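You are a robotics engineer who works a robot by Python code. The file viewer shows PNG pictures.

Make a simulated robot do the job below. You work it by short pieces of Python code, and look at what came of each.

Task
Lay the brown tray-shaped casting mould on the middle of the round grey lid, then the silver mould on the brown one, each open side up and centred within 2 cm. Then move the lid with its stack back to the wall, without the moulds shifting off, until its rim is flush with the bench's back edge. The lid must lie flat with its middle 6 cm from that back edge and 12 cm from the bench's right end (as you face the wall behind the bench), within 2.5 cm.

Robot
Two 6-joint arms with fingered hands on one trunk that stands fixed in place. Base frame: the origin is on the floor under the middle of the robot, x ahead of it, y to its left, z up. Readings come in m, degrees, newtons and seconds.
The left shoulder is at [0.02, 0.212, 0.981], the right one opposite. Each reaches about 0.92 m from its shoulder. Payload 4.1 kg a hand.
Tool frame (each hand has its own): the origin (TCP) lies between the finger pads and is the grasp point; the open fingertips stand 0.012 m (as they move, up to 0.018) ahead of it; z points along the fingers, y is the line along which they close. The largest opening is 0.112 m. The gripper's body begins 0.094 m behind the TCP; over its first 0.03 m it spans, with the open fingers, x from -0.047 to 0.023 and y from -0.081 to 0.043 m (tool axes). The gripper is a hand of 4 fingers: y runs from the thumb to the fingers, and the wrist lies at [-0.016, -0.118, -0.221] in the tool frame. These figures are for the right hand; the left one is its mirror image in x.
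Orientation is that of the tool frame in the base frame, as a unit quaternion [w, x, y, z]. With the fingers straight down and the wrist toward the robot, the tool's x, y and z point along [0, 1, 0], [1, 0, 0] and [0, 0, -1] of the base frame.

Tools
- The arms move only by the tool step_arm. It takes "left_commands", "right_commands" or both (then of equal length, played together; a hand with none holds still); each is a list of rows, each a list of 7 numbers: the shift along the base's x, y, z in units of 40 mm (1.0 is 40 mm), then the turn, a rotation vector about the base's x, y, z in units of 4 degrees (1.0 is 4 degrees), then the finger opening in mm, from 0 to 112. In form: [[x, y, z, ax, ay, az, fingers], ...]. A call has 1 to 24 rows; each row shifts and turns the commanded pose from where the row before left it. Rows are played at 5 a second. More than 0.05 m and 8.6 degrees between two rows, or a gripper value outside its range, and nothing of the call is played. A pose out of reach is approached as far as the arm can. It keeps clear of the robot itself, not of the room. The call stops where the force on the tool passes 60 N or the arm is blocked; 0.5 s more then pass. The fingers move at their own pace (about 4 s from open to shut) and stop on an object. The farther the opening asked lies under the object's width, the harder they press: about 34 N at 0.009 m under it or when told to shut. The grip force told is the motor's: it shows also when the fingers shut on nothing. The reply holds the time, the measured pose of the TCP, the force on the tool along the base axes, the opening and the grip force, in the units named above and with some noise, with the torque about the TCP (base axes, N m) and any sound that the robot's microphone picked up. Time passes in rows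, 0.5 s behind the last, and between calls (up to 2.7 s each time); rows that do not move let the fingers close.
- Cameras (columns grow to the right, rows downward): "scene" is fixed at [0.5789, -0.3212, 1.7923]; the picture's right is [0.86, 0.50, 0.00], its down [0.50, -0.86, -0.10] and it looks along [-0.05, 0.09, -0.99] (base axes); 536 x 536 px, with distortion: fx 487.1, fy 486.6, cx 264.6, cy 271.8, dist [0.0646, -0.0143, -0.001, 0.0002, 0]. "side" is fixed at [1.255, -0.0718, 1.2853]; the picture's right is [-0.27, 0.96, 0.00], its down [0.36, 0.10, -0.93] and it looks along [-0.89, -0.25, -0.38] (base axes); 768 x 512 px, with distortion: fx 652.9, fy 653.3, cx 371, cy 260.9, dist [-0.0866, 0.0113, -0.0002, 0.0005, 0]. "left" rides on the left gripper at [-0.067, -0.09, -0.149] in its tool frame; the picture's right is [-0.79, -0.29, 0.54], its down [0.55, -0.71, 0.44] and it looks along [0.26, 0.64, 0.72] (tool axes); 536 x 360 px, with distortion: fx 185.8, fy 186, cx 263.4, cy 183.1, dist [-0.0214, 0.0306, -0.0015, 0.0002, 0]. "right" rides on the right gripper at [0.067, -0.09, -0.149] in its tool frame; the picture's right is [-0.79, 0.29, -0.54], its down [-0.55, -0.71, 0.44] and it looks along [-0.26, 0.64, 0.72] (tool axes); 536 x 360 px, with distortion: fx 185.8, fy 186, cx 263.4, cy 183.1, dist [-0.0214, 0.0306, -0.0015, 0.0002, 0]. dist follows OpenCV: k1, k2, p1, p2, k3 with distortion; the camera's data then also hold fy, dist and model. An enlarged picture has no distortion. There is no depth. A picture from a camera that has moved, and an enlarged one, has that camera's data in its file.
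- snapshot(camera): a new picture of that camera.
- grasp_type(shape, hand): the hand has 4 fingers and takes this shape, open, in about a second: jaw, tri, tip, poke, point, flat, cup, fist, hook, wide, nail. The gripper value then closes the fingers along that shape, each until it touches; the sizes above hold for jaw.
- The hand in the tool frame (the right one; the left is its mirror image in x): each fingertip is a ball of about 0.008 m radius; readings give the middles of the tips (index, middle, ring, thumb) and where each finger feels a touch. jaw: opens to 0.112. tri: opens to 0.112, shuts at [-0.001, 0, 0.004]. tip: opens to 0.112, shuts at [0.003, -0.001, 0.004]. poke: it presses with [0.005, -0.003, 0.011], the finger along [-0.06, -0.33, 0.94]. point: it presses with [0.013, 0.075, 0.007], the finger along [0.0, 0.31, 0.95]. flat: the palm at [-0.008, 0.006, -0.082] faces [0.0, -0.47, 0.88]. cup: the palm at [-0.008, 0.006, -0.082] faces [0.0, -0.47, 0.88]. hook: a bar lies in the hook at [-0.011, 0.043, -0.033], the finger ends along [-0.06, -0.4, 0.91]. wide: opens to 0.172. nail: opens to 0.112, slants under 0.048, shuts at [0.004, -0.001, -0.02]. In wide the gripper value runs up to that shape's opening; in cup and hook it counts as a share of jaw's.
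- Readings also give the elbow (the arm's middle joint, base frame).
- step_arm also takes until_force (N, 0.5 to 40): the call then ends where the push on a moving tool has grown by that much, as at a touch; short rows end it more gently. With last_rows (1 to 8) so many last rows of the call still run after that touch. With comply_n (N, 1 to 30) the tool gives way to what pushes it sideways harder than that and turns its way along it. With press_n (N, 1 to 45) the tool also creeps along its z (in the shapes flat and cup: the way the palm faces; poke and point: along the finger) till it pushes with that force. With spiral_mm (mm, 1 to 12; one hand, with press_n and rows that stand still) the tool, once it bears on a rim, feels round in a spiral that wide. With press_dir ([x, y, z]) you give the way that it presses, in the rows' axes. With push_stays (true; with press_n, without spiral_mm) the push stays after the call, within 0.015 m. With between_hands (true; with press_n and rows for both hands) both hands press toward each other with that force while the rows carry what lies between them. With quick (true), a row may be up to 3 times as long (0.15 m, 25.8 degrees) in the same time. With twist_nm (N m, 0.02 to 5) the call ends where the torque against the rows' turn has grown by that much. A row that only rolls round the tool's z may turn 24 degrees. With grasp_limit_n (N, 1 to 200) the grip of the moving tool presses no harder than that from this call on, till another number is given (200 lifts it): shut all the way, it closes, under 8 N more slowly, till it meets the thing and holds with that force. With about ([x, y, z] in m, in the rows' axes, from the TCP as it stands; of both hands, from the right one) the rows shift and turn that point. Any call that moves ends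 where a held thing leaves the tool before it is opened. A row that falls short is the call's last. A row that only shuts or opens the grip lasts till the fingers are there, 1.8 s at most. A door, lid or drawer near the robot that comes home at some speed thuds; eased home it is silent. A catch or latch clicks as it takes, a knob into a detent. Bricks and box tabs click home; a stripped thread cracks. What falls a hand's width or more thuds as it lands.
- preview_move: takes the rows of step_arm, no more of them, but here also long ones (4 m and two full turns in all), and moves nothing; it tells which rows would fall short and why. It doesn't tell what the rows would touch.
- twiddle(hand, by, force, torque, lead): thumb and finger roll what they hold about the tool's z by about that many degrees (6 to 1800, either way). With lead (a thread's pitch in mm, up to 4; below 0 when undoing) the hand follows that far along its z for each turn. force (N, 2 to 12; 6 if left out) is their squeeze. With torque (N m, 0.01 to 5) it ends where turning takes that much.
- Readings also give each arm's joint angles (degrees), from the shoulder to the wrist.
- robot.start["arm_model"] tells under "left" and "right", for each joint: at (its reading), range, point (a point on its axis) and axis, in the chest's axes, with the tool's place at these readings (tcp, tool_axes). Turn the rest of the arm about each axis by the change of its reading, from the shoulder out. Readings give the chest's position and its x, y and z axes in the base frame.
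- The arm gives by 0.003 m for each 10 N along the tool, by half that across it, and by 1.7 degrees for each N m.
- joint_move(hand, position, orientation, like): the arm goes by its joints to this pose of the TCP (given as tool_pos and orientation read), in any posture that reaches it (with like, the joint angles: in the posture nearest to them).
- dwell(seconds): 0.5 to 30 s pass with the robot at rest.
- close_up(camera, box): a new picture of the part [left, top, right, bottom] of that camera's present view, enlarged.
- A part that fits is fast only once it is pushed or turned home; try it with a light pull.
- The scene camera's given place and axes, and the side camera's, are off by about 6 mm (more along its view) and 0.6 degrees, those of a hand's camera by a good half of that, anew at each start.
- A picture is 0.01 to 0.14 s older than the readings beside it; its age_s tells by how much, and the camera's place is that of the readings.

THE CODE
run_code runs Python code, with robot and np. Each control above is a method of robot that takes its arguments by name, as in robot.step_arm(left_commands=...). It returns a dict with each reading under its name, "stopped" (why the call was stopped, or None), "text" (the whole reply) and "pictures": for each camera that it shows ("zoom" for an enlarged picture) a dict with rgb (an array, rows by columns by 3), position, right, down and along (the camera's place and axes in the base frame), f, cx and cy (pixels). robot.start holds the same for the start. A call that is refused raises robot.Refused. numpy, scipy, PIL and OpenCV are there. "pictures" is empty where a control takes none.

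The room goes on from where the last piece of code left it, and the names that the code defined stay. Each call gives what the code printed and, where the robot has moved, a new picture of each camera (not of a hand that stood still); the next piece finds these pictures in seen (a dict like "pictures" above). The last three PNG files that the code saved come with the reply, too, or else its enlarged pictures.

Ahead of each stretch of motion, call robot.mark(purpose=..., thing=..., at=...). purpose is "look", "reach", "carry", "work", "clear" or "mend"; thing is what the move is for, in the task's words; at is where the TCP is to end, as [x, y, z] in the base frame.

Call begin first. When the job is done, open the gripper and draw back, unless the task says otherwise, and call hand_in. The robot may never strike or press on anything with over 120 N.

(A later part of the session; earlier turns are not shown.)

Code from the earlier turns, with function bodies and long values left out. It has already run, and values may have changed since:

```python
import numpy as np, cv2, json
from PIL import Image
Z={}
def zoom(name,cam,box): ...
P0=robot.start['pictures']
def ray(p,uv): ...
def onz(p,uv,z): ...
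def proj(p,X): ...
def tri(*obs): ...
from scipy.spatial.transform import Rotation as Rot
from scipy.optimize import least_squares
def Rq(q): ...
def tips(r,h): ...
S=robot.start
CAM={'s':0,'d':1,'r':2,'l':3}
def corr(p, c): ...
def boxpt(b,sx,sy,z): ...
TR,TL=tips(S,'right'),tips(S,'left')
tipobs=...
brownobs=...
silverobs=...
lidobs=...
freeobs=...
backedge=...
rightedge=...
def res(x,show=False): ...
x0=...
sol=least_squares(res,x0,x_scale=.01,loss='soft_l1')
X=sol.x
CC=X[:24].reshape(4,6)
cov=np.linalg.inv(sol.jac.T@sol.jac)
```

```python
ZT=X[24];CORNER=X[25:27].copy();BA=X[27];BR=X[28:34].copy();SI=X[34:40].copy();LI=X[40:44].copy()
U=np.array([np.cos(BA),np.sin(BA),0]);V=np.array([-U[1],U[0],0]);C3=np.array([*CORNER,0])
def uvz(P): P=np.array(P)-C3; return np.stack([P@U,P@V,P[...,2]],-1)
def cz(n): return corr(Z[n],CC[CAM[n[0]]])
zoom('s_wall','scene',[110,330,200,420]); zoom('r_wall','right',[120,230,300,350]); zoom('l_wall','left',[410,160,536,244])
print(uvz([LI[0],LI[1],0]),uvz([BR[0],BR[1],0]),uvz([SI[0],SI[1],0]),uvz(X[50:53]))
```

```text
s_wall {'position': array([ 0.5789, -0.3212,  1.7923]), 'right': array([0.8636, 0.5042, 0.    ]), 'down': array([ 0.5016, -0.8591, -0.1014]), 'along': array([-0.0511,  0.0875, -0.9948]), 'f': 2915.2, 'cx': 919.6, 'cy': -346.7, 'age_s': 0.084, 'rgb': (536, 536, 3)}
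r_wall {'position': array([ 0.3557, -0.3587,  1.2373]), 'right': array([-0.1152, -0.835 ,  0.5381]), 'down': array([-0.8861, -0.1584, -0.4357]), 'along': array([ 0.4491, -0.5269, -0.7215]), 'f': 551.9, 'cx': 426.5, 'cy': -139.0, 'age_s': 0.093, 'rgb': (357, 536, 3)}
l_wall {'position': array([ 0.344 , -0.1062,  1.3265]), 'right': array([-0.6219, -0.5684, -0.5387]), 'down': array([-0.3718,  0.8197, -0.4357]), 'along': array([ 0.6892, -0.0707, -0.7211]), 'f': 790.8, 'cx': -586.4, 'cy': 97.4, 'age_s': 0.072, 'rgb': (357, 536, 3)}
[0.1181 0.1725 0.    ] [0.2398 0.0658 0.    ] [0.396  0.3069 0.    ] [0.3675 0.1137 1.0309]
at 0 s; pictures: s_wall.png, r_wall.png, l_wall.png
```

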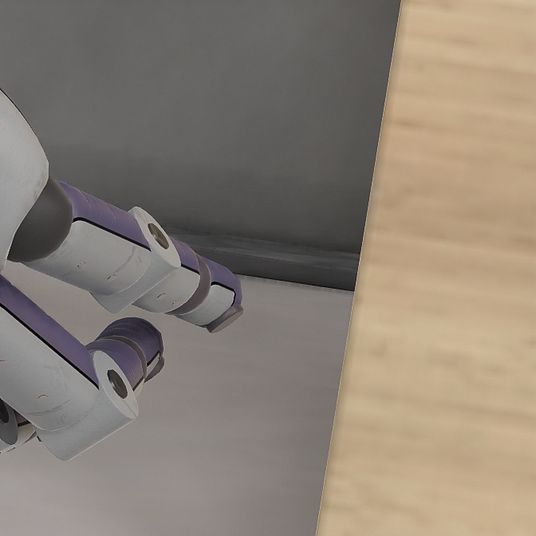

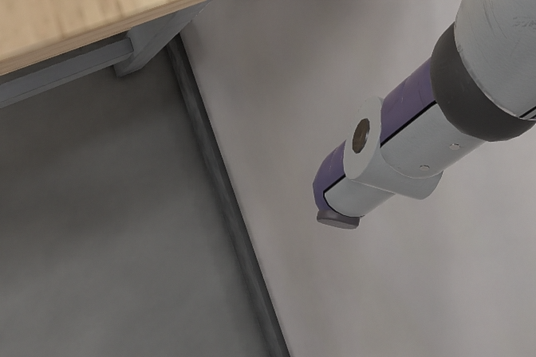

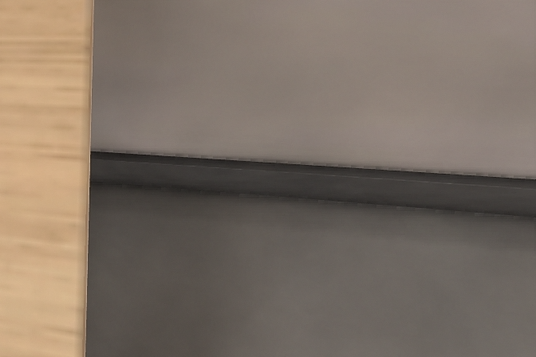

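```python
for n,pts in [('s_wall',[(355,254),(200,232)]),('r_wall',[(167,52),(270,356)]),('l_wall',[(92,183),(535,216)])]:
    print(n,'floor line',[uvz(onz(cz(n),p,0)) for p in pts])
for n,pts in [('s_wall',[(353,290),(245,275)]),('r_wall',[(180,37),(290,356)]),('l_wall',[(92,151),(535,179)])]:
    for z in (.06,.08,.1): print(n,'top',z,[uvz(onz(cz(n),p,z)) for p in pts])
def onv(p,uv,v):
    o,d=ray(p,uv); return o+d*(v-(o-C3)@V)/(d@V)
for p in [(240,86),(176,161),(78,112),(97,0)]: print('bracket',uvz(onv(cz('l_b'),p,-.02)))
for z in (1.35,1.4,1.45,1.5): print('shelf corner',uvz(onz(cz('s_pestle'),(210,38),z)))
AM=robot.start['arm_model'];CH=np.array(S['chest position'])
def fk(q,h='right'):
    m=AM[h];R=np.eye(3);t=np.zeros(3);pts=[]
    for i in range(7):
        p=np.array(m['point'][i]);a=np.array(m['axis'][i]);pts.append(R@p+t+CH)
        if np.linalg.norm(a)<.5: continue
        Ri=Rot.from_rotvec(a/np.linalg.norm(a)*np.radians(q[i]-m['at'][i])).as_matrix()
        t=R@(p-Ri@p)+t;R=R@Ri
    return R@np.array(m['tcp'])+t+CH,R@np.array(m['tool_axes']).T,np.array(pts)
def ik(P,Rm,q0,h='right'):
    idx=[0,1,3,4,5,6]
    def f(x):
        q=np.zeros(7);q[idx]=x;p,R,_=fk(q,h)
        return np.concatenate([p-P,.2*Rot.from_matrix(R@Rm.T).as_rotvec()])
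    s=least_squares(f,np.array(q0)[idx]);q=np.zeros(7);q[idx]=s.x
    return q,np.linalg.norm(s.fun)
def ori(yaw,roll=0,pitch=0):
    # yaw: direction of tool y; roll>0 leans the wrist to tool +x; pitch>0 raises the thumb
    a=np.radians(yaw);y=np.array([np.cos(a),np.sin(a),0]);z=np.array([0,0,-1.]);x=np.cross(y,z)
    return np.stack([x,y,z],1)@Rot.from_euler('y',-roll,degrees=True).as_matrix()@Rot.from_euler('x',pitch,degrees=True).as_matrix()
q0=np.array(S['right_joint angles'])
for name,P,Rm in [('brown len',[.706,-.4313,.918],ori(32.5,15)),('brown len20',[.706,-.4313,.918],ori(32.5,20)),('brown wid',[.706,-.4313,.918],ori(-57.5)),('lid22',[.553,-.378,.93],ori(22,15)),('lid-23',[.553,-.378,.93],ori(-23,0)),('silver',[.7606,-.1493,.918],ori(26)),('silver-64',[.7606,-.1493,.918],ori(-64)),('push0',[.50,-.26,.918],ori(-68,0,5)),('push1',[.55,-.37,.918],ori(-68,0,5))]:
    q,e=ik(np.array(P),Rm,q0);print(name,np.round(q),round(e,4));print(uvz(fk(q)[2][3:]).round(3).tolist())
```

```text
s_wall floor line [array([-0.1669, -0.0072,  0.    ]), array([-0.2625, -0.0079,  0.    ])]
r_wall floor line [array([ 0.0591, -0.0056,  0.    ]), array([-0.5065, -0.0097,  0.    ])]
l_wall floor line [array([-0.0513, -0.007 ,  0.    ]), array([-0.4166, -0.0118,  0.    ])]
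s_wall top 0.06 [array([-0.1536, -0.0204,  0.06  ]), array([-0.2179, -0.021 ,  0.06  ])]
s_wall top 0.08 [array([-0.15  , -0.0177,  0.08  ]), array([-0.2135, -0.0183,  0.08  ])]
s_wall top 0.1 [array([-0.1464, -0.0149,  0.1   ]), array([-0.2092, -0.0156,  0.1   ])]
r_wall top 0.06 [array([ 0.0711, -0.0221,  0.06  ]), array([-0.5057, -0.0256,  0.06  ])]
r_wall top 0.08 [array([ 0.0689, -0.0172,  0.08  ]), array([-0.4981, -0.0207,  0.08  ])]
r_wall top 0.1 [array([ 0.0667, -0.0123,  0.1   ]), array([-0.4905, -0.0157,  0.1   ])]
l_wall top 0.06 [array([-0.0471, -0.029 ,  0.06  ]), array([-0.4006, -0.0299,  0.06  ])]
l_wall top 0.08 [array([-0.0461, -0.0206,  0.08  ]), array([-0.394 , -0.0214,  0.08  ])]
l_wall top 0.1 [array([-0.045 , -0.0121,  0.1   ]), array([-0.3873, -0.013 ,  0.1   ])]
bracket [ 0.8557 -0.02    1.3231]
bracket [ 1.3407 -0.02    1.3252]
bracket [ 1.4434 -0.02    1.5067]
bracket [ 0.956  -0.02    1.5109]
shelf corner [0.294  0.2275 1.35  ]
shelf corner [0.2793 0.2263 1.4   ]
shelf corner [0.2645 0.2251 1.45  ]
shelf corner [0.2497 0.2239 1.5   ]
brown len [  24.   48.    0.   49. -169.  -44.  107.] 0.0
[[-0.127, 0.246, 1.146], [-0.063, 0.173, 1.156], [0.116, 0.085, 1.136], [0.16, 0.078, 1.082]]
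brown len20 [  23.   45.    0.   58. -170.  -35.  105.] 0.0
[[-0.136, 0.252, 1.165], [-0.069, 0.182, 1.167], [0.113, 0.103, 1.132], [0.158, 0.092, 1.079]]
brown wid [  3.  52.   0.  58. -60.  57.  79.] 0.0
[[-0.054, 0.328, 1.164], [0.034, 0.285, 1.166], [0.202, 0.179, 1.139], [0.21, 0.138, 1.083]]
lid22 [  9.  18.   0. 114. -54.   9.   7.] 0.0
[[-0.226, 0.339, 1.294], [-0.144, 0.303, 1.257], [-0.0, 0.214, 1.148], [0.042, 0.199, 1.094]]
lid-23 [  9.  19.   0. 117. -88.  24.  86.] 0.0
[[-0.222, 0.338, 1.292], [-0.141, 0.306, 1.25], [0.023, 0.244, 1.151], [0.052, 0.215, 1.095]]
silver [-10.  67.   0.  23.  -8.  57. -19.] 0.0
[[0.021, 0.413, 1.105], [0.105, 0.382, 1.143], [0.279, 0.282, 1.139], [0.321, 0.285, 1.083]]
silver-64 [-20.  77.   0.  23. -58.  80.  90.] 0.025
[[0.048, 0.489, 1.071], [0.14, 0.478, 1.101], [0.333, 0.43, 1.13], [0.342, 0.387, 1.076]]
push0 [-16.  26.   0. 118. -64.  60. 128.] 0.0
[[-0.16, 0.4, 1.299], [-0.072, 0.406, 1.258], [0.096, 0.4, 1.149], [0.096, 0.363, 1.089]]
push1 [ -2.  28.   0. 106. -67.  56. 113.] 0.0
[[-0.157, 0.354, 1.275], [-0.068, 0.334, 1.242], [0.102, 0.279, 1.149], [0.102, 0.242, 1.089]]
at 0 s; pictures: none, as the robot has not moved
```

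```python
qb=np.array([24,48,0,49,11,44,-73.])
for roll in (10,13,16):
    q,e=ik(np.array([.706,-.4313,.918]),ori(32.5,roll),qb);print('brown',roll,np.round(q),uvz(fk(q)[2][3:]).round(3).tolist())
    for z in (.93,.97):
      for yaw in (32,22,10,0,-23):
        q,e=ik(np.array([.553,-.378,z]),ori(yaw,roll),[9,18,0,114,-50,20,7]);print('  lid',z,yaw,np.round(q))
for z in (.95,1.0):
  for yaw in (32,22,10,0,-23,-45,-68):
    q,e=ik(np.array([.553,-.378,z]),ori(yaw,0),[9,18,0,114,-50,20,7]);print('  lid silver',z,yaw,np.round(q))
```

```text
brown 10 [ 13.  54.   0.  32.   4.  58. -56.] [[-0.07, 0.285, 1.133], [-0.003, 0.223, 1.166], [0.12, 0.066, 1.139], [0.163, 0.064, 1.084]]
  lid 0.93 32 [ 10.  22.   0.  95.   3.  26. -54.]
  lid 0.93 22 [  8.  20.   0. 104. -18.  17. -25.]
  lid 0.93 10 [ 10.  19.   0. 115. -69.  11.  34.]
  lid 0.93 0 [ 10.  19.   0. 117. -89.  17.  61.]
  lid 0.93 -23 [  4.  21.   0. 116. -89.  35.  84.]
  lid 0.97 32 [  8.  20.   0.  92.   1.  32. -51.]
  lid 0.97 22 [  6.  18.   0.  99. -15.  25. -27.]
  lid 0.97 10 [  5.  16.   0. 108. -46.  19.  13.]
  lid 0.97 0 [  5.  16.   0. 112. -67.  22.  42.]
  lid 0.97 -23 [  1.  19.   0. 112. -78.  38.  73.]
brown 13 [ 12.  51.   0.  41.   2.  51. -56.] [[-0.08, 0.289, 1.154], [-0.009, 0.228, 1.179], [0.117, 0.077, 1.137], [0.161, 0.073, 1.083]]
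  lid 0.93 32 [  9.  21.   0.  99.  -2.  22. -51.]
  lid 0.93 22 [  8.  19.   0. 109. -34.  13. -11.]
  lid 0.93 10 [ 11.  18.   0. 117. -87.  12.  50.]
  lid 0.93 0 [ 10.  19.   0. 118. -95.  19.  66.]
  lid 0.93 -23 [  3.  22.   0. 116. -89.  38.  83.]
  lid 0.97 32 [  7.  18.   0.  96.  -4.  28. -48.]
  lid 0.97 22 [  6.  17.   0. 104. -25.  21. -18.]
  lid 0.97 10 [  6.  16.   0. 112. -60.  18.  25.]
  lid 0.97 0 [  5.  16.   0. 114. -75.  23.  48.]
  lid 0.97 -23 [ -0.  20.   0. 111. -79.  41.  74.]
brown 16 [ 11.  48.   0.  48.  -1.  44. -56.] [[-0.089, 0.292, 1.169], [-0.014, 0.234, 1.188], [0.115, 0.089, 1.135], [0.16, 0.081, 1.082]]
  lid 0.93 32 [  8.  20.   0. 104.  -9.  17. -45.]
  lid 0.93 22 [ 11.  18.   0. 116. -67.   7.  19.]
  lid 0.93 10 [  12.   18.    0.  119. -100.   13.   60.]
  lid 0.93 0 [   9.   19.    0.  119. -100.   22.   70.]
  lid 0.93 -23 [  2.  23.   0. 115. -89.  41.  83.]
  lid 0.97 32 [  6.  17.   0. 100. -10.  23. -43.]
  lid 0.97 22 [  5.  16.   0. 108. -39.  17.  -7.]
  lid 0.97 10 [  6.  16.   0. 114. -72.  18.  35.]
  lid 0.97 0 [  5.  16.   0. 115. -81.  25.  53.]
  lid 0.97 -23 [ -1.  21.   0. 111. -80.  44.  74.]
  lid silver 0.95 32 [ 13.  25.   0.  82.  12.  44. -57.]
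  lid silver 0.95 22 [ 11.  22.   0.  89.   5.  34. -42.]
  lid silver 0.95 10 [  9.  20.   0.  98. -12.  24. -16.]
  lid silver 0.95 0 [  8.  18.   0. 107. -37.  18.  18.]
  lid silver 0.95 -23 [  7.  18.   0. 115. -80.  26.  78.]
  lid silver 0.95 -45 [  1.  21.   0. 113. -79.  42. 100.]
  lid silver 0.95 -68 [ -3.  27.   0. 105. -70.  60. 114.]
  lid silver 1.0 32 [ 11.  23.   0.  77.   9.  51. -52.]
  lid silver 1.0 22 [  9.  20.   0.  84.   2.  42. -38.]
  lid silver 1.0 10 [  6.  18.   0.  92. -12.  33. -15.]
  lid silver 1.0 0 [  5.  16.   0.  99. -28.  28.   9.]
  lid silver 1.0 -23 [  2.  15.   0. 108. -63.  32.  63.]
  lid silver 1.0 -45 [ -2.  18.   0. 107. -69.  48.  89.]
  lid silver 1.0 -68 [ -6.  24.   0.  99. -64.  65. 106.]
at 0 s; pictures: none, as the robot has not moved
```

```python
from scipy.spatial.transform import Slerp
from scipy.special import comb
CMD={'P':np.array(S['right_tool_pos']),'R':Rq(S['right_orientation'])}
def bez(pts,s):
    n=len(pts)-1;return sum(comb(n,i)*(1-s)**(n-i)*s**i*np.array(p,float) for i,p in enumerate(pts))
def plan(ctrl,R1,n,g,rs=(0,1),P=None,R=None):
    P=CMD['P'] if P is None else P;R=CMD['R'] if R is None else R
    pts=[P]+list(ctrl);ss=np.linspace(0,1,400);cur=np.array([bez(pts,s) for s in ss])
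    L=np.concatenate([[0],np.cumsum(np.linalg.norm(np.diff(cur,axis=0),axis=1))]);L=L/max(L[-1],1e-9)
    sl=Slerp([0,1],Rot.from_matrix([R,R1]));out=[]
    for i in range(1,n+1):
        t=i/n;e=.25*t+.75*(3*t*t-2*t**3)
        out.append((bez(pts,np.interp(e,L,ss)),sl(float(np.clip((e-rs[0])/(rs[1]-rs[0]),0,1))).as_matrix(),g(t) if callable(g) else g))
    return out
def rows(poses):
    P,R=CMD['P'],CMD['R'];o=[]
    for p,r,g in poses:
        o.append([*map(float,(p-P)/.04),*map(float,np.degrees(Rot.from_matrix(r@R.T).as_rotvec())/4),float(g)]);P,R=p,r
    return o
LAST=S
def check(poses):
    rw=np.array(rows(poses));print('max step',np.linalg.norm(rw[:,:3],axis=1).max()*.04,np.linalg.norm(rw[:,3:6],axis=1).max()*4)
    q=np.array(LAST['right_joint angles'])
    for p,r,g in poses:
        q,e=ik(p,r,q);J=fk(q)[2]
        print(uvz(p).round(3),np.round(q).astype(int),'wrist',uvz(J[5]).round(3),'cam',uvz(p+r@[.067,-.09,-.149]).round(3),round(e,4))
    print(robot.preview_move(right_commands=rw.tolist())['text'])
def go(poses,**kw):
    global LAST
    r=robot.step_arm(right_commands=rows(poses),**kw);LAST=r
    if r['stopped']: CMD['P']=np.array(r['right_tool_pos']);CMD['R']=Rq(r['right_orientation'])
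    else: CMD['P'],CMD['R']=poses[-1][0].copy(),poses[-1][1].copy()
    print('\n'.join(l for l in r['text'].split('\n') if not l.startswith(('left','chest'))))
    print('cmd',CMD['P'],'rot err',np.degrees(Rot.from_matrix(Rq(r['right_orientation'])@CMD['R'].T).as_rotvec()).round(2))
    return r
RB=ori(np.degrees(BR[2]),12)
pre=np.array([BR[0],BR[1],.965])+.002*np.array([-np.sin(BR[2]),np.cos(BR[2]),0])
pp=plan([pre+[-.05,.02,.09],pre],RB,16,98)
check(pp)
```

```text
max step 0.028960354509116933 5.241504731652704
[-0.043  0.152  1.088] [  7  -7   0 112 -44  41  38] wrist [-0.133  0.231  1.309] cam [-0.052  0.265  1.236] 0.0
[-0.03   0.15   1.086] [  7  -5   0 110 -43  40  35] wrist [-0.123  0.226  1.307] cam [-0.044  0.263  1.234] 0.0
[-0.013  0.146  1.083] [  7  -3   0 108 -42  39  32] wrist [-0.109  0.22   1.304] cam [-0.032  0.26   1.23 ] 0.0
[0.008 0.142 1.08 ] [  7   0   0 105 -40  38  27] wrist [-0.092  0.212  1.3  ] cam [-0.018  0.256  1.225] 0.0
[0.032 0.137 1.075] [  6   4   0 101 -37  37  21] wrist [-0.072  0.203  1.295] cam [-0.003  0.251  1.219] 0.0
[0.057 0.131 1.07 ] [  6   8   0  97 -34  37  13] wrist [-0.051  0.192  1.289] cam [0.014 0.245 1.211] 0.0
[0.084 0.125 1.063] [  6  12   0  91 -29  37   5] wrist [-0.028  0.18   1.282] cam [0.032 0.237 1.203] 0.0
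[0.111 0.118 1.055] [  6  17   0  85 -24  38  -4] wrist [-0.004  0.166  1.273] cam [0.05  0.227 1.193] 0.0
[0.137 0.111 1.045] [  7  22   0  78 -19  40 -13] wrist [0.02  0.153 1.264] cam [0.067 0.217 1.182] 0.0
[0.162 0.103 1.034] [  7  27   0  70 -14  42 -22] wrist [0.042 0.139 1.253] cam [0.084 0.205 1.17 ] 0.0
[0.185 0.096 1.022] [  7  32   0  62 -10  45 -30] wrist [0.064 0.125 1.241] cam [0.099 0.193 1.157] 0.0
[0.204 0.088 1.009] [  8  37   0  54  -6  49 -38] wrist [0.082 0.111 1.228] cam [0.112 0.181 1.143] 0.0
[0.219 0.081 0.995] [  9  42   0  46  -4  53 -44] wrist [0.097 0.099 1.215] cam [0.122 0.169 1.128] 0.0
[0.23  0.075 0.982] [ 10  47   0  38  -1  57 -48] wrist [0.108 0.088 1.202] cam [0.128 0.159 1.115] 0.0
[0.236 0.071 0.972] [ 10  50   0  32   0  60 -52] wrist [0.114 0.081 1.192] cam [0.132 0.151 1.104] 0.0
[0.239 0.068 0.965] [ 11  53   0  27   1  63 -54] wrist [0.118 0.076 1.185] cam [0.133 0.146 1.097] 0.0
every row is in reach
right fingertips at the last pose, as now bent (base frame): [[0.753, -0.388, 0.958], [0.766, -0.407, 0.963], [0.778, -0.425, 0.971], [0.652, -0.466, 0.962]]
at 0 s; pictures: scene, side
```

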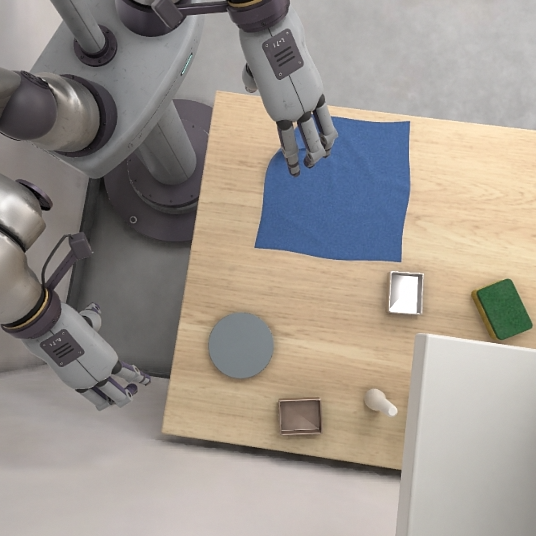

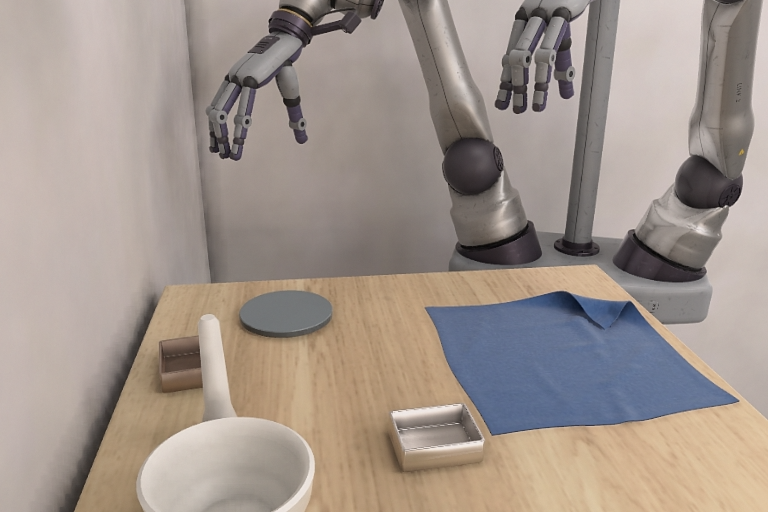

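```python
RB=ori(np.degrees(BR[2]),14)
pre[2]=.96
pp=plan([pre+[-.05,.02,.09],pre],RB,15,98)
print(robot.preview_move(right_commands=rows(pp))['text'])
robot.mark(purpose='reach',thing='brown casting mould',at=[float(pre[0]),float(pre[1]),.922])
r=robot.grasp_type(shape='tri',hand='right')
r=go(pp)
print(tips(r,'right'))
```

```text
every row is in reach
right fingertips at the last pose, as now bent (base frame): [[0.753, -0.388, 0.953], [0.766, -0.406, 0.958], [0.778, -0.425, 0.967], [0.652, -0.466, 0.957]]
t: 4.3
right_tool_pos: [0.7058, -0.4306, 0.9592]
right_orientation: [0.107, 0.477, 0.87, -0.058]
right_contact_force: [-0.8, -0.6, 0.1]
right_ft_torque: [0.0, 0.01, 0.01]
right_gripper_width: 0.0974
right_finger_force: 0.1
right_shape: tri
right_fingertips: [[0.0107, 0.0564, 0.0042], [-0.0107, 0.0569, 0.0047], [-0.0265, -0.0226, -0.0461], [0.0001, -0.0582, 0.003]]
right_joint angles: [10.4, 50.4, 0.0, 34.4, -0.1, 56.6, -54.5]
right_elbow: [0.3242, -0.3357, 1.1592]
right joints allow a turn about the tool's z of: [20.0, 0.0]
cmd [ 0.7049 -0.4296  0.96  ] rot err [ 0.05 -0.05  0.07]
[[ 0.7483 -0.3924  0.9526]
 [ 0.76   -0.4097  0.9573]
 [ 0.6945 -0.4551  1.0103]
 [ 0.6571 -0.4624  0.9562]]
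at 4 s; pictures: scene, right, side
```

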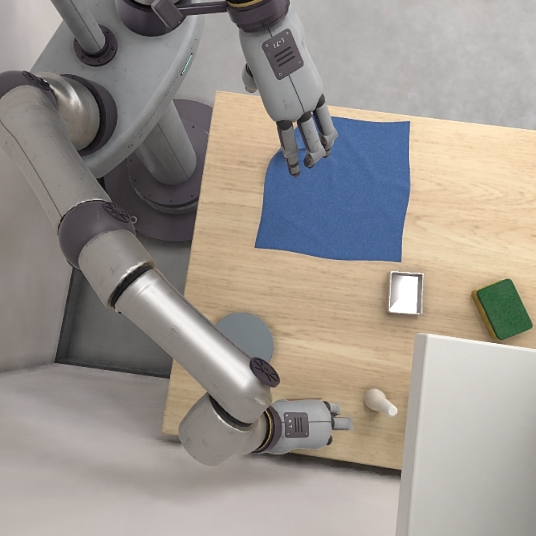

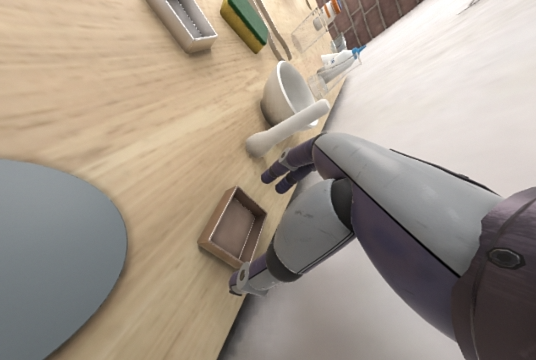

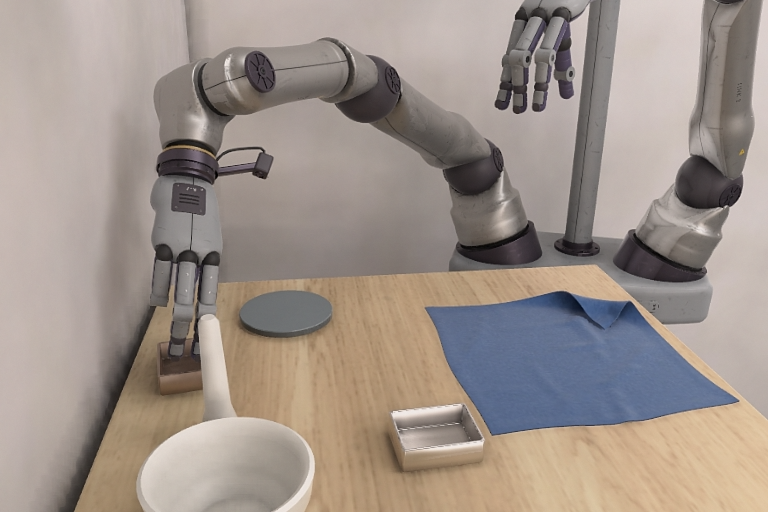

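```python
def cs(cam,p=None): return corr(seen[cam] if p is None else p,CC[{'scene':0,'side':1,'right':2,'left':3}[cam]])
print('wrist housing',uvz(onz(cs('scene'),(212,465),1.17)),uvz(tri((cs('scene'),(208,465)),(cs('side'),(153,100)))[0]))
def overlay(name,boxes=(),circles=(),pts=()):
    p=cz(name);im=np.ascontiguousarray(p['rgb']).copy()
    def line(a,b,c): cv2.line(im,tuple(np.round(a*16).astype(int).tolist()),tuple(np.round(b*16).astype(int).tolist()),c,1,cv2.LINE_AA,4)
    for b,z0 in boxes:
        for z,c in ((z0+b[5],(0,255,0)),(z0,(255,0,0))):
            q=proj(p,[boxpt(b,*s,z) for s in [(1,1),(1,-1),(-1,-1),(-1,1)]])
            for i in range(4): line(q[i],q[i-1],c)
    for c,rad,z in circles:
        q=proj(p,[[c[0]+rad*np.cos(a),c[1]+rad*np.sin(a),z] for a in np.linspace(0,2*np.pi,60)])
        for i in range(1,60): line(q[i],q[i-1],(0,255,255))
    for P in pts:
        q=proj(p,P)[0];cv2.circle(im,(int(round(q[0])),int(round(q[1]))),int(p['f']*.008/((P-p['position'])@p['along'])),(255,255,0),1,cv2.LINE_AA)
    Image.fromarray(im).save(name+'.png')
def zoom(name,cam,box):
    p=robot.close_up(camera=cam,box=box)['pictures']['zoom']; Z[name]=p
    Image.fromarray(p['rgb']).save(name+'.png');return p
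zoom('r_1','right',[140,160,350,300]);overlay('r_1',[(BR,ZT)],pts=tips(r,'right')[[0,1,3]])
zoom('d_1','side',[110,290,275,400]);overlay('d_1',[(BR,ZT)],pts=tips(r,'right')[[0,1,3]])
Z['r_2']=seen['right'];overlay('r_2',[(BR,ZT),(SI,ZT)],[(LI,LI[2],ZT+LI[3])])
```

```text
wrist housing [0.1176 0.036  1.17  ] [0.1133 0.0369 1.1768]
at 5 s; pictures: r_1.png, d_1.png, r_2.png
```

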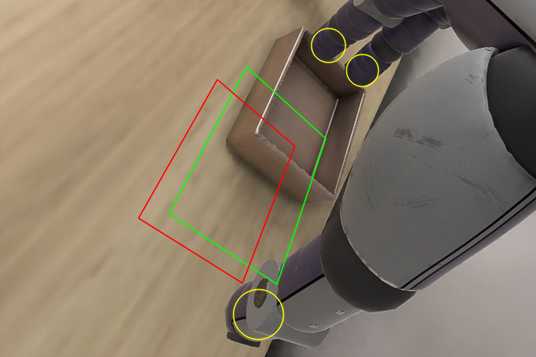

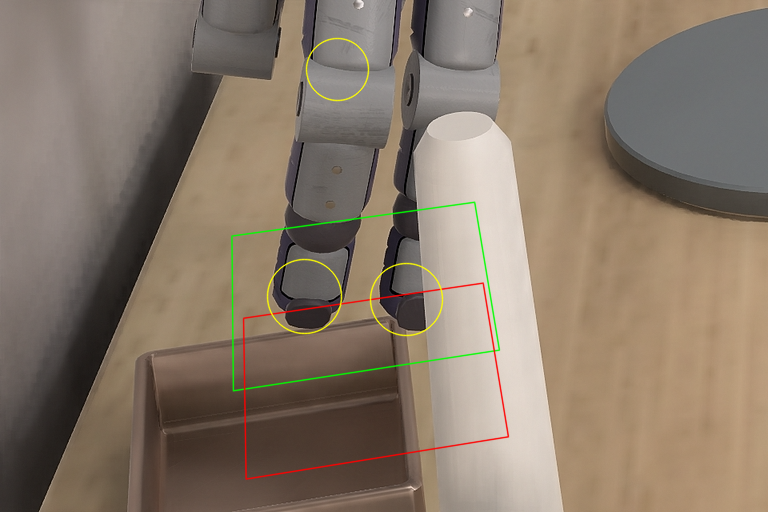

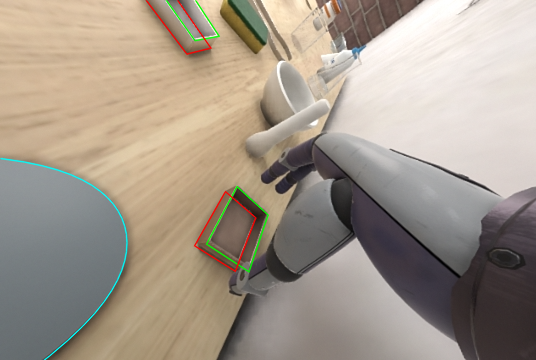

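```python
for c in ('scene','side','right','left'):
    rr=robot.snapshot(camera=c);Z[{'scene':'s','side':'d','right':'r','left':'l'}[c]+'_n']=rr['pictures'][c]
print(rr['text'])
zoom('l_3','left',[255,80,345,140]);zoom('r_3','right',[200,150,335,240]);zoom('d_3','side',[105,335,240,425])
```

```text
taken
at 5 s; pictures: l_3.png, r_3.png, d_3.png
```

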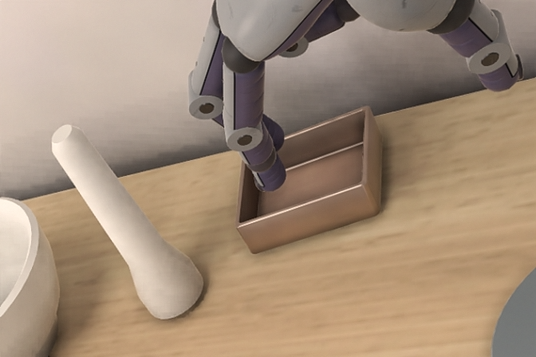

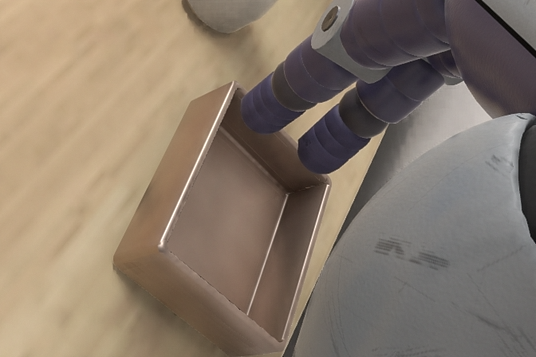

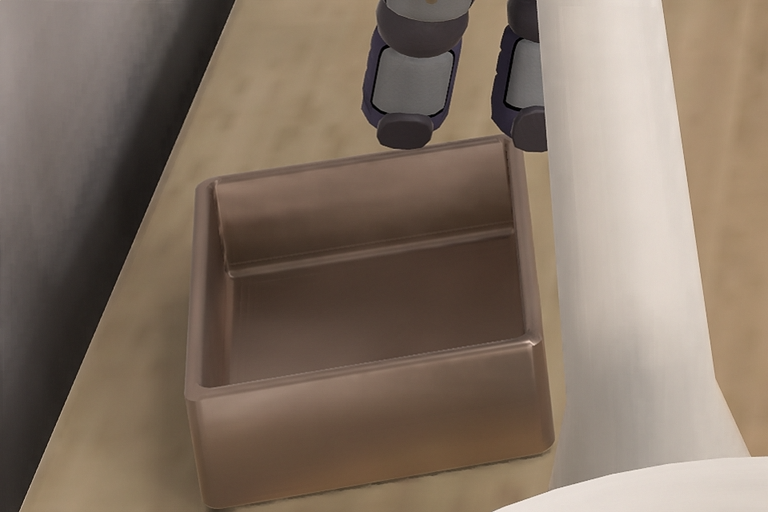

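```python
for n in ('s_n','d_n','l_n'): overlay(n,[(BR,ZT),(SI,ZT)],[(LI,LI[2],ZT+LI[3])])
```

```text
at 5 s; pictures: s_n.png, d_n.png, l_n.png
```

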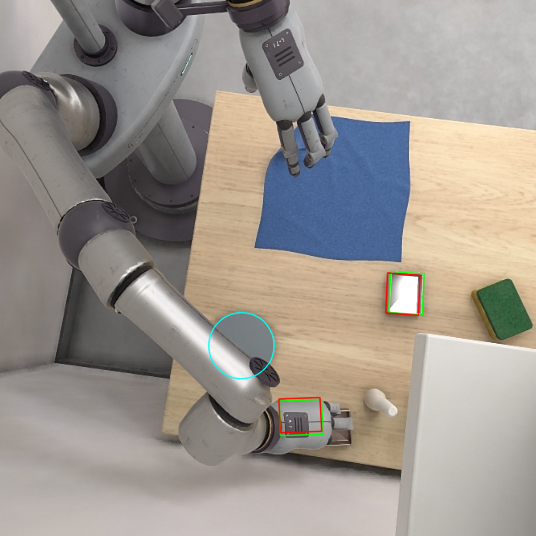

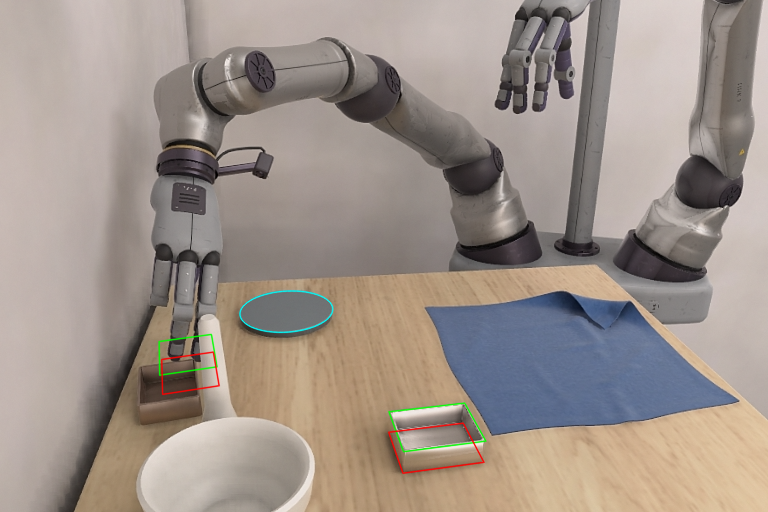

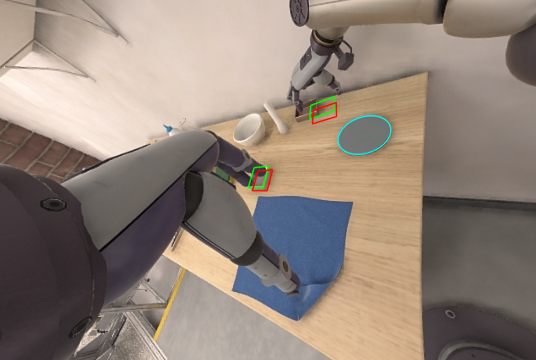

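```python
def fitbox(b0,z0,top,bot=(),free_z=False):
    def f(x):
        b=np.array([*x[:3],*b0[3:]]);z=x[3] if free_z else z0;o=[]
        for obs,h in ((top,b[5]),(bot,0)):
            for n,s,uv in obs:
                p=cz(n);Pp=boxpt(b,*s,z+h);o.append((proj(p,Pp)[0]-uv)/p['f']*((Pp-p['position'])@p['along'])*1000)
        return np.concatenate(o+[[(x[3]-z0)*.01]])
    s=least_squares(f,[*b0[:3],z0],x_scale=.01);print('res mm',s.fun.round(1))
    return np.array([*s.x[:3],*b0[3:]]),s.x[3]
BR2,zz=fitbox(BR,ZT,[('d_3',(-1,-1),(195,183)),('d_3',(1,-1),(185,399)),('d_3',(1,1),(543,341)),('l_3',(-1,-1),(368,105)),('l_3',(-1,1),(366,183)),('l_3',(1,1),(236,227)),('r_3',(1,1),(234,80)),('r_3',(-1,1),(157,249)),('r_3',(1,-1),(333,179)),('r_3',(-1,-1),(283,348))],
 [('d_3',(1,-1),(203,510)),('d_3',(1,1),(555,450)),('l_3',(1,1),(251,255)),('l_3',(-1,1),(380,213)),('r_3',(-1,1),(111,267))],True)
print(BR2,np.degrees(BR2[2]),zz,uvz([BR2[0],BR2[1],0]))
PES=X[50:53].copy()
print('pestle base',onz(cz('s_pestle'),(99,220),ZT+.018), 'r',30/1350*.87)
qn=np.array(r['right_joint angles'])
for nm,yaw,roll,pitch in [('len',32.5,14,0),('len',32.5,20,0),('len',32.5,25,0),('len',32.5,30,0),('len',32.5,20,-4),('len',27,20,0),('len',27,20,-3),('len',22,20,-3),('wid',-57.5,0,0),('wid',-57.5,0,-5)]:
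    for z in (.922,.955):
        q,e=ik(np.array([BR2[0],BR2[1],z]),ori(yaw,roll,pitch),qn);print(nm,yaw,roll,pitch,z,np.round(q),round(e,4),uvz(fk(q)[2][5]))
```

```text
res mm [ 0.3 -0.3  0.5  0.1 -0.6  0.   1.6  0.6  1.4  0.7  0.9  1.2  2.  -1.1  2.1 -0.5  1.4 -0.5  1.7  0.6  0.6  0.5 -0.4  0.4  2.   1.2  1.7  1.4  1.7 -1.9 -0. ]
[ 0.7599 -0.4217  0.5717  0.0736  0.0582  0.0232] 32.754513204521494 0.9011878170032581 [0.2934 0.0546 0.    ]
pestle base [ 0.8035 -0.3402  0.9196] r 0.019333333333333334
len 32.5 14 0 0.922 [ 10.  65.   0.  13.  -1.  61. -54.] 0.0143 [0.1558 0.0857 1.133 ]
len 32.5 14 0 0.955 [  9.  62.   0.  13.  -2.  62. -53.] 0.0195 [0.1505 0.0911 1.1624]
len 32.5 20 0 0.922 [  9.  65.   0.  14.  -5.  58. -55.] 0.0021 [0.164  0.0944 1.1344]
len 32.5 20 0 0.955 [  8.  62.   0.  14.  -6.  60. -54.] 0.0074 [0.1588 0.0999 1.164 ]
len 32.5 25 0 0.922 [  8.  55.   0.  38. -10.  41. -52.] 0.0 [0.1628 0.1103 1.1296]
len 32.5 25 0 0.955 [  7.  57.   0.  29. -10.  49. -52.] 0.0 [0.1628 0.1103 1.1626]
len 32.5 30 0 0.922 [  7.  51.   0.  52. -19.  29. -46.] 0.0 [0.1596 0.1277 1.122 ]
len 32.5 30 0 0.955 [  6.  51.   0.  46. -18.  35. -47.] 0.0 [0.1596 0.1277 1.155 ]
len 32.5 20 -4 0.922 [ 10.  59.   0.  26.   0.  50. -58.] 0.0 [0.1518 0.0864 1.1274]
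len 32.5 20 -4 0.955 [  9.  62.   0.  13.  -1.  59. -57.] 0.0023 [0.1496 0.089  1.1589]
len 27 20 0 0.922 [  8.  61.   0.  25. -10.  51. -46.] 0.0 [0.1704 0.1042 1.1357]
len 27 20 0 0.955 [  7.  63.   0.  15. -10.  58. -46.] 0.0039 [0.1663 0.1083 1.1661]
len 27 20 -3 0.922 [  9.  57.   0.  34.  -7.  44. -48.] 0.0 [0.1592 0.101  1.1296]
len 27 20 -3 0.955 [  8.  60.   0.  21.  -7.  54. -48.] 0.0 [0.1592 0.101  1.1626]
len 22 20 -3 0.922 [  8.  55.   0.  40. -14.  39. -38.] 0.0 [0.1637 0.1125 1.1296]
len 22 20 -3 0.955 [  7.  56.   0.  31. -13.  46. -39.] 0.0 [0.1637 0.1125 1.1626]
wid -57.5 0 0 0.922 [  2.  68.   0.  23. -54.  66.  64.] 0.0138 [0.2378 0.1787 1.1359]
wid -57.5 0 0 0.955 [  1.  66.   0.  23. -54.  67.  63.] 0.0191 [0.2313 0.1829 1.1652]
wid -57.5 0 -5 0.922 [  1.  69.   0.  24. -58.  66.  67.] 0.0041 [0.2467 0.1893 1.1299]
wid -57.5 0 -5 0.955 [  0.  67.   0.  24. -58.  67.  66.] 0.0093 [0.2402 0.1931 1.1597]
at 5 s; pictures: none, as the robot has not moved
```

```python
def totool(P,rr): return (np.array(P)-rr['right_tool_pos'])@Rq(rr['right_orientation'])
for nm,a,b in [('index',(346,241),(339,331)),('middle',(220,217),(309,444)),('thumb',(626,256),(165,60))]:
    Pp,e=tri((cz('d_rhand'),a),(cz('s_rhand'),b));print(nm,'PIP disc open112',totool(Pp,S),e)
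Pp,e=tri((cz('d_rhand'),(362,47)),(cz('s_rhand'),(243,322)));print('index MCP',totool(Pp,S),e)
Pp,e=tri((cz('d_rhand'),(305,341)),(cz('s_rhand'),(362,368)));print('index DIP',totool(Pp,S),e)
Pp,e=tri((cz('l_3'),(244,141)),(cz('r_3'),(330,20)));print('index PIP disc 98',totool(Pp,r),e)
def ontoolx(n,uv,x,rr):
    o,d=ray(cz(n),uv);o=totool(o,rr);d=d@Rq(rr['right_orientation']);return o+d*(x-o[0])/d[0]
print('middle PIP disc 98',ontoolx('l_3',(206,108),0.0,r),'ring',ontoolx('l_3',(293,48),-.022,r))
zoom('l_4','left',[270,20,390,130]);zoom('s_4','scene',[310,370,410,470]);zoom('r_4','right',[225,85,360,175])
```

```text
index PIP disc open112 [ 0.0201  0.0466 -0.0397] [0.0005, 0.0005]
middle PIP disc open112 [-0.0022  0.0704 -0.0463] [0.0, 0.0]
thumb PIP disc open112 [ 0.0115 -0.0566 -0.0211] [0.0003, 0.0003]
index MCP [ 0.012   0.0325 -0.0874] [0.0005, 0.0005]
index DIP [ 0.0138  0.0581 -0.0142] [0.0001, 0.0001]
index PIP disc 98 [ 0.0219  0.05   -0.0414] [0.0007, 0.0007]
middle PIP disc 98 [ 0.      0.0668 -0.0481] ring [-0.022   0.0251 -0.0383]
at 5 s; pictures: l_4.png, s_4.png, r_4.png
```

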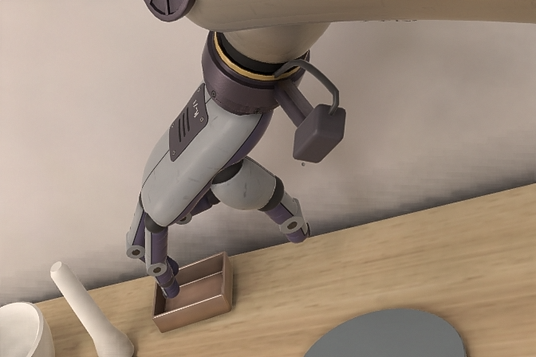

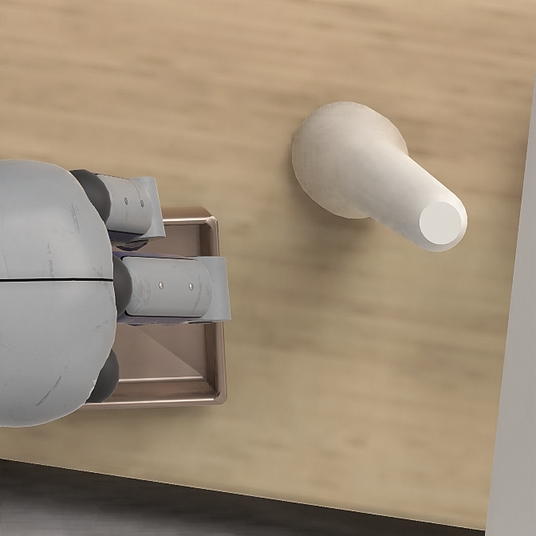

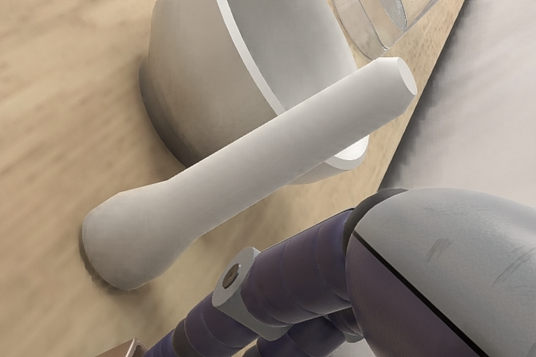

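```python
print('pestle top',tri((cz('s_4'),(440,222)),(cz('d_1'),(461,127)),(cz('r_4'),(407,76)),(cz('l_3'),(62,133))))
print('pestle base',tri((cz('s_4'),(349,159)),(cz('r_4'),(122,240)),(cz('l_3'),(168,285))))
PA=np.array([0.805,-0.340])
def seg(a,b,r,n=8): return [(np.array(a)+(np.array(b)-a)*t,r) for t in np.linspace(0,1,n)]
def handmodel(w):
    d=(w-.098)/2
    it,ip,im=[.0107,.0564+d,.004],[.0115,.050+d*.3,-.0414],[.012,.0325,-.0874]
    mt,mp,mm=[-.0107,.057+d,.0047],[-.011,.067+d*.5,-.048],[-.011,.036,-.086]
    return seg(it,ip,.009)+seg(ip,im,.011)+[(np.array(ip),.014)]+seg(mt,mp,.009)+seg(mp,mm,.011)+[(np.array(mp),.014)]+seg(im,[.008,-.05,-.13],.018)
def clr(P,Rm,w):
    c=[];wl=[]
    for p,rad in handmodel(w):
        q=P+Rm@p;h=q[2]-ZT;pr=np.interp(h,[0,.03,.05,.2],[.019,.019,.012,.012]);c.append(np.linalg.norm(q[:2]-PA)-pr-rad);wl.append(uvz(q)[1]+.02-rad)
    return min(c),min(wl)
for yaw in (32.7,29,26):
  for roll,pitch in ((18,-3),(20,-3),(22,-3),(24,-3)):
    for off in (0,-.006):
        Rm=ori(yaw,roll,pitch);a=np.radians(yaw);P=np.array([BR2[0]-off*np.sin(a),BR2[1]+off*np.cos(a),.919])
        q,e=ik(P,Rm,qn);q2,e2=ik(P+[0,0,.028],Rm,qn)
        print(yaw,roll,pitch,off,'clear',np.round(clr(P,Rm,.092),4),'elbow',round(q[3]),round(e,4),round(q2[3]),round(e2,4),'tip h',((P+np.array([[.0105,.045,.0045],[-.0105,.045,.0048],[0,-.045,.004]])@Rm.T)[:,2]-ZT).round(4))
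```

```text
pestle top (array([ 0.806 , -0.3399,  1.0302]), [0.0001, 0.0002, 0.0009, 0.0012])
pestle base (array([ 0.8053, -0.3395,  0.9128]), [0.0007, 0.0026, 0.0022])
32.7 18 -3 0 clear [0.0144 0.0651] elbow 13 0.0022 13 0.0064 tip h [0.0122 0.0184 0.0114]
32.7 18 -3 -0.006 clear [0.0177 0.0592] elbow 13 0.0052 13 0.0094 tip h [0.0122 0.0184 0.0114]
32.7 20 -3 0 clear [0.0138 0.0652] elbow 24 0.0 13 0.0024 tip h [0.0118 0.0187 0.0115]
32.7 20 -3 -0.006 clear [0.0169 0.0593] elbow 13 0.0012 13 0.0054 tip h [0.0118 0.0187 0.0115]
32.7 22 -3 0 clear [0.0132 0.0652] elbow 33 0.0 24 0.0 tip h [0.0115 0.0191 0.0115]
32.7 22 -3 -0.006 clear [0.0162 0.0593] elbow 27 0.0 13 0.0014 tip h [0.0115 0.0191 0.0115]
32.7 24 -3 0 clear [0.0127 0.0653] elbow 39 0.0 33 0.0 tip h [0.0112 0.0195 0.0116]
32.7 24 -3 -0.006 clear [0.0155 0.0594] elbow 35 0.0 27 0.0 tip h [0.0112 0.0195 0.0116]
29 18 -3 0 clear [0.0148 0.0615] elbow 21 0.0 14 0.0033 tip h [0.0122 0.0184 0.0114]
29 18 -3 -0.006 clear [0.0187 0.0556] elbow 13 0.002 14 0.0062 tip h [0.0122 0.0184 0.0114]
29 20 -3 0 clear [0.014  0.0616] elbow 32 0.0 20 0.0 tip h [0.0118 0.0187 0.0115]
29 20 -3 -0.006 clear [0.0178 0.0556] elbow 25 0.0 14 0.0023 tip h [0.0118 0.0187 0.0115]
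29 22 -3 0 clear [0.0133 0.0617] elbow 38 0.0 31 0.0 tip h [0.0115 0.0191 0.0115]
29 22 -3 -0.006 clear [0.017  0.0557] elbow 34 0.0 24 0.0 tip h [0.0115 0.0191 0.0115]
29 24 -3 0 clear [0.0126 0.0618] elbow 44 0.0 38 0.0 tip h [0.0112 0.0195 0.0116]
29 24 -3 -0.006 clear [0.0162 0.0558] elbow 40 0.0 34 0.0 tip h [0.0112 0.0195 0.0116]
26 18 -3 0 clear [0.0155 0.0587] elbow 29 0.0 14 0.0011 tip h [0.0122 0.0184 0.0114]
26 18 -3 -0.006 clear [0.0199 0.0527] elbow 20 0.0 14 0.0038 tip h [0.0122 0.0184 0.0114]
26 20 -3 0 clear [0.0145 0.0587] elbow 36 0.0 28 0.0 tip h [0.0118 0.0187 0.0115]
26 20 -3 -0.006 clear [0.0189 0.0527] elbow 31 0.0 15 0.0001 tip h [0.0118 0.0187 0.0115]
26 22 -3 0 clear [0.0137 0.0588] elbow 42 0.0 36 0.0 tip h [0.0115 0.0191 0.0115]
26 22 -3 -0.006 clear [0.0179 0.0528] elbow 38 0.0 31 0.0 tip h [0.0115 0.0191 0.0115]
26 24 -3 0 clear [0.0128 0.0589] elbow 47 0.0 42 0.0 tip h [0.0112 0.0195 0.0116]
26 24 -3 -0.006 clear [0.017  0.0529] elbow 44 0.0 38 0.0 tip h [0.0112 0.0195 0.0116]
at 5 s; pictures: none, as the robot has not moved
```

```python
RB=ori(31,22,-2);a=np.radians(31);off=-.002
GB=np.array([BR2[0]-off*np.sin(a),BR2[1]+off*np.cos(a),.919])
print(clr(GB,RB,.094),ik(GB,RB,qn),ik(GB+[0,0,.028],RB,qn))
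pp=plan([GB+[-.01,0,.041],GB+[0,0,.028]],RB,6,94,rs=(0,.8))
pv=robot.preview_move(right_commands=rows(pp+[(GB,RB,94)]))['text'];print(pv)
if 'every row is in reach' in pv:
    robot.mark(purpose='reach',thing='brown casting mould',at=GB.tolist())
    r=go(pp);print(tips(r,'right'))
    zoom('r_5','right',[170,130,350,310]);overlay('r_5',[(BR2,ZT)],pts=tips(r,'right')[[0,1,3]]-[0,0,.028])
    zoom('l_5','left',[255,80,345,140]);overlay('l_5',[(BR2,ZT)],pts=tips(r,'right')[[0,1,3]]-[0,0,.028])
    zoom('d_5','side',[85,310,265,430]);overlay('d_5',[(BR2,ZT)],pts=tips(r,'right')[[0,1,3]]-[0,0,.028])
```

```text
(np.float64(0.013501669007490879), np.float64(0.061428689913747204)) (array([  8.8693,  57.6789,   0.    ,  32.1478,  -5.5556,  45.0662, -53.4984]), np.float64(2.257313115559435e-10)) (array([  7.9834,  60.2591,   0.    ,  20.9863,  -5.6599,  53.6927, -53.4445]), np.float64(7.335977228860284e-07))
every row is in reach
right fingertips at the last pose, as now bent (base frame): [[0.806, -0.387, 0.912], [0.816, -0.405, 0.921], [0.746, -0.444, 0.97], [0.713, -0.456, 0.914]]
t: 6.3
right_tool_pos: [0.7596, -0.4243, 0.9462]
right_orientation: [0.174, 0.48, 0.856, -0.079]
right_contact_force: [-0.5, 0.4, -0.5]
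right_ft_torque: [0.0, -0.02, -0.01]
right_gripper_width: 0.094
right_finger_force: 0.0
right_shape: tri
right_fingertips: [[0.0106, 0.0536, 0.0049], [-0.0108, 0.0553, 0.0043], [-0.0265, -0.0226, -0.0461], [-0.0007, -0.0558, 0.0026]]
right_joint angles: [8.1, 60.8, 0.0, 19.9, -5.5, 54.3, -53.7]
right_elbow: [0.3579, -0.3085, 1.1039]
right joints allow a turn about the tool's z of: [0.0, 0.0]
cmd [ 0.7609 -0.4234  0.947 ] rot err [0.02 0.05 0.04]
[[ 0.8012 -0.3891  0.9394]
 [ 0.8127 -0.4051  0.948 ]
 [ 0.7428 -0.4433  0.9981]
 [ 0.7131 -0.455   0.9423]]
at 6 s; pictures: scene, right, side, r_5.png, l_5.png, d_5.png
```

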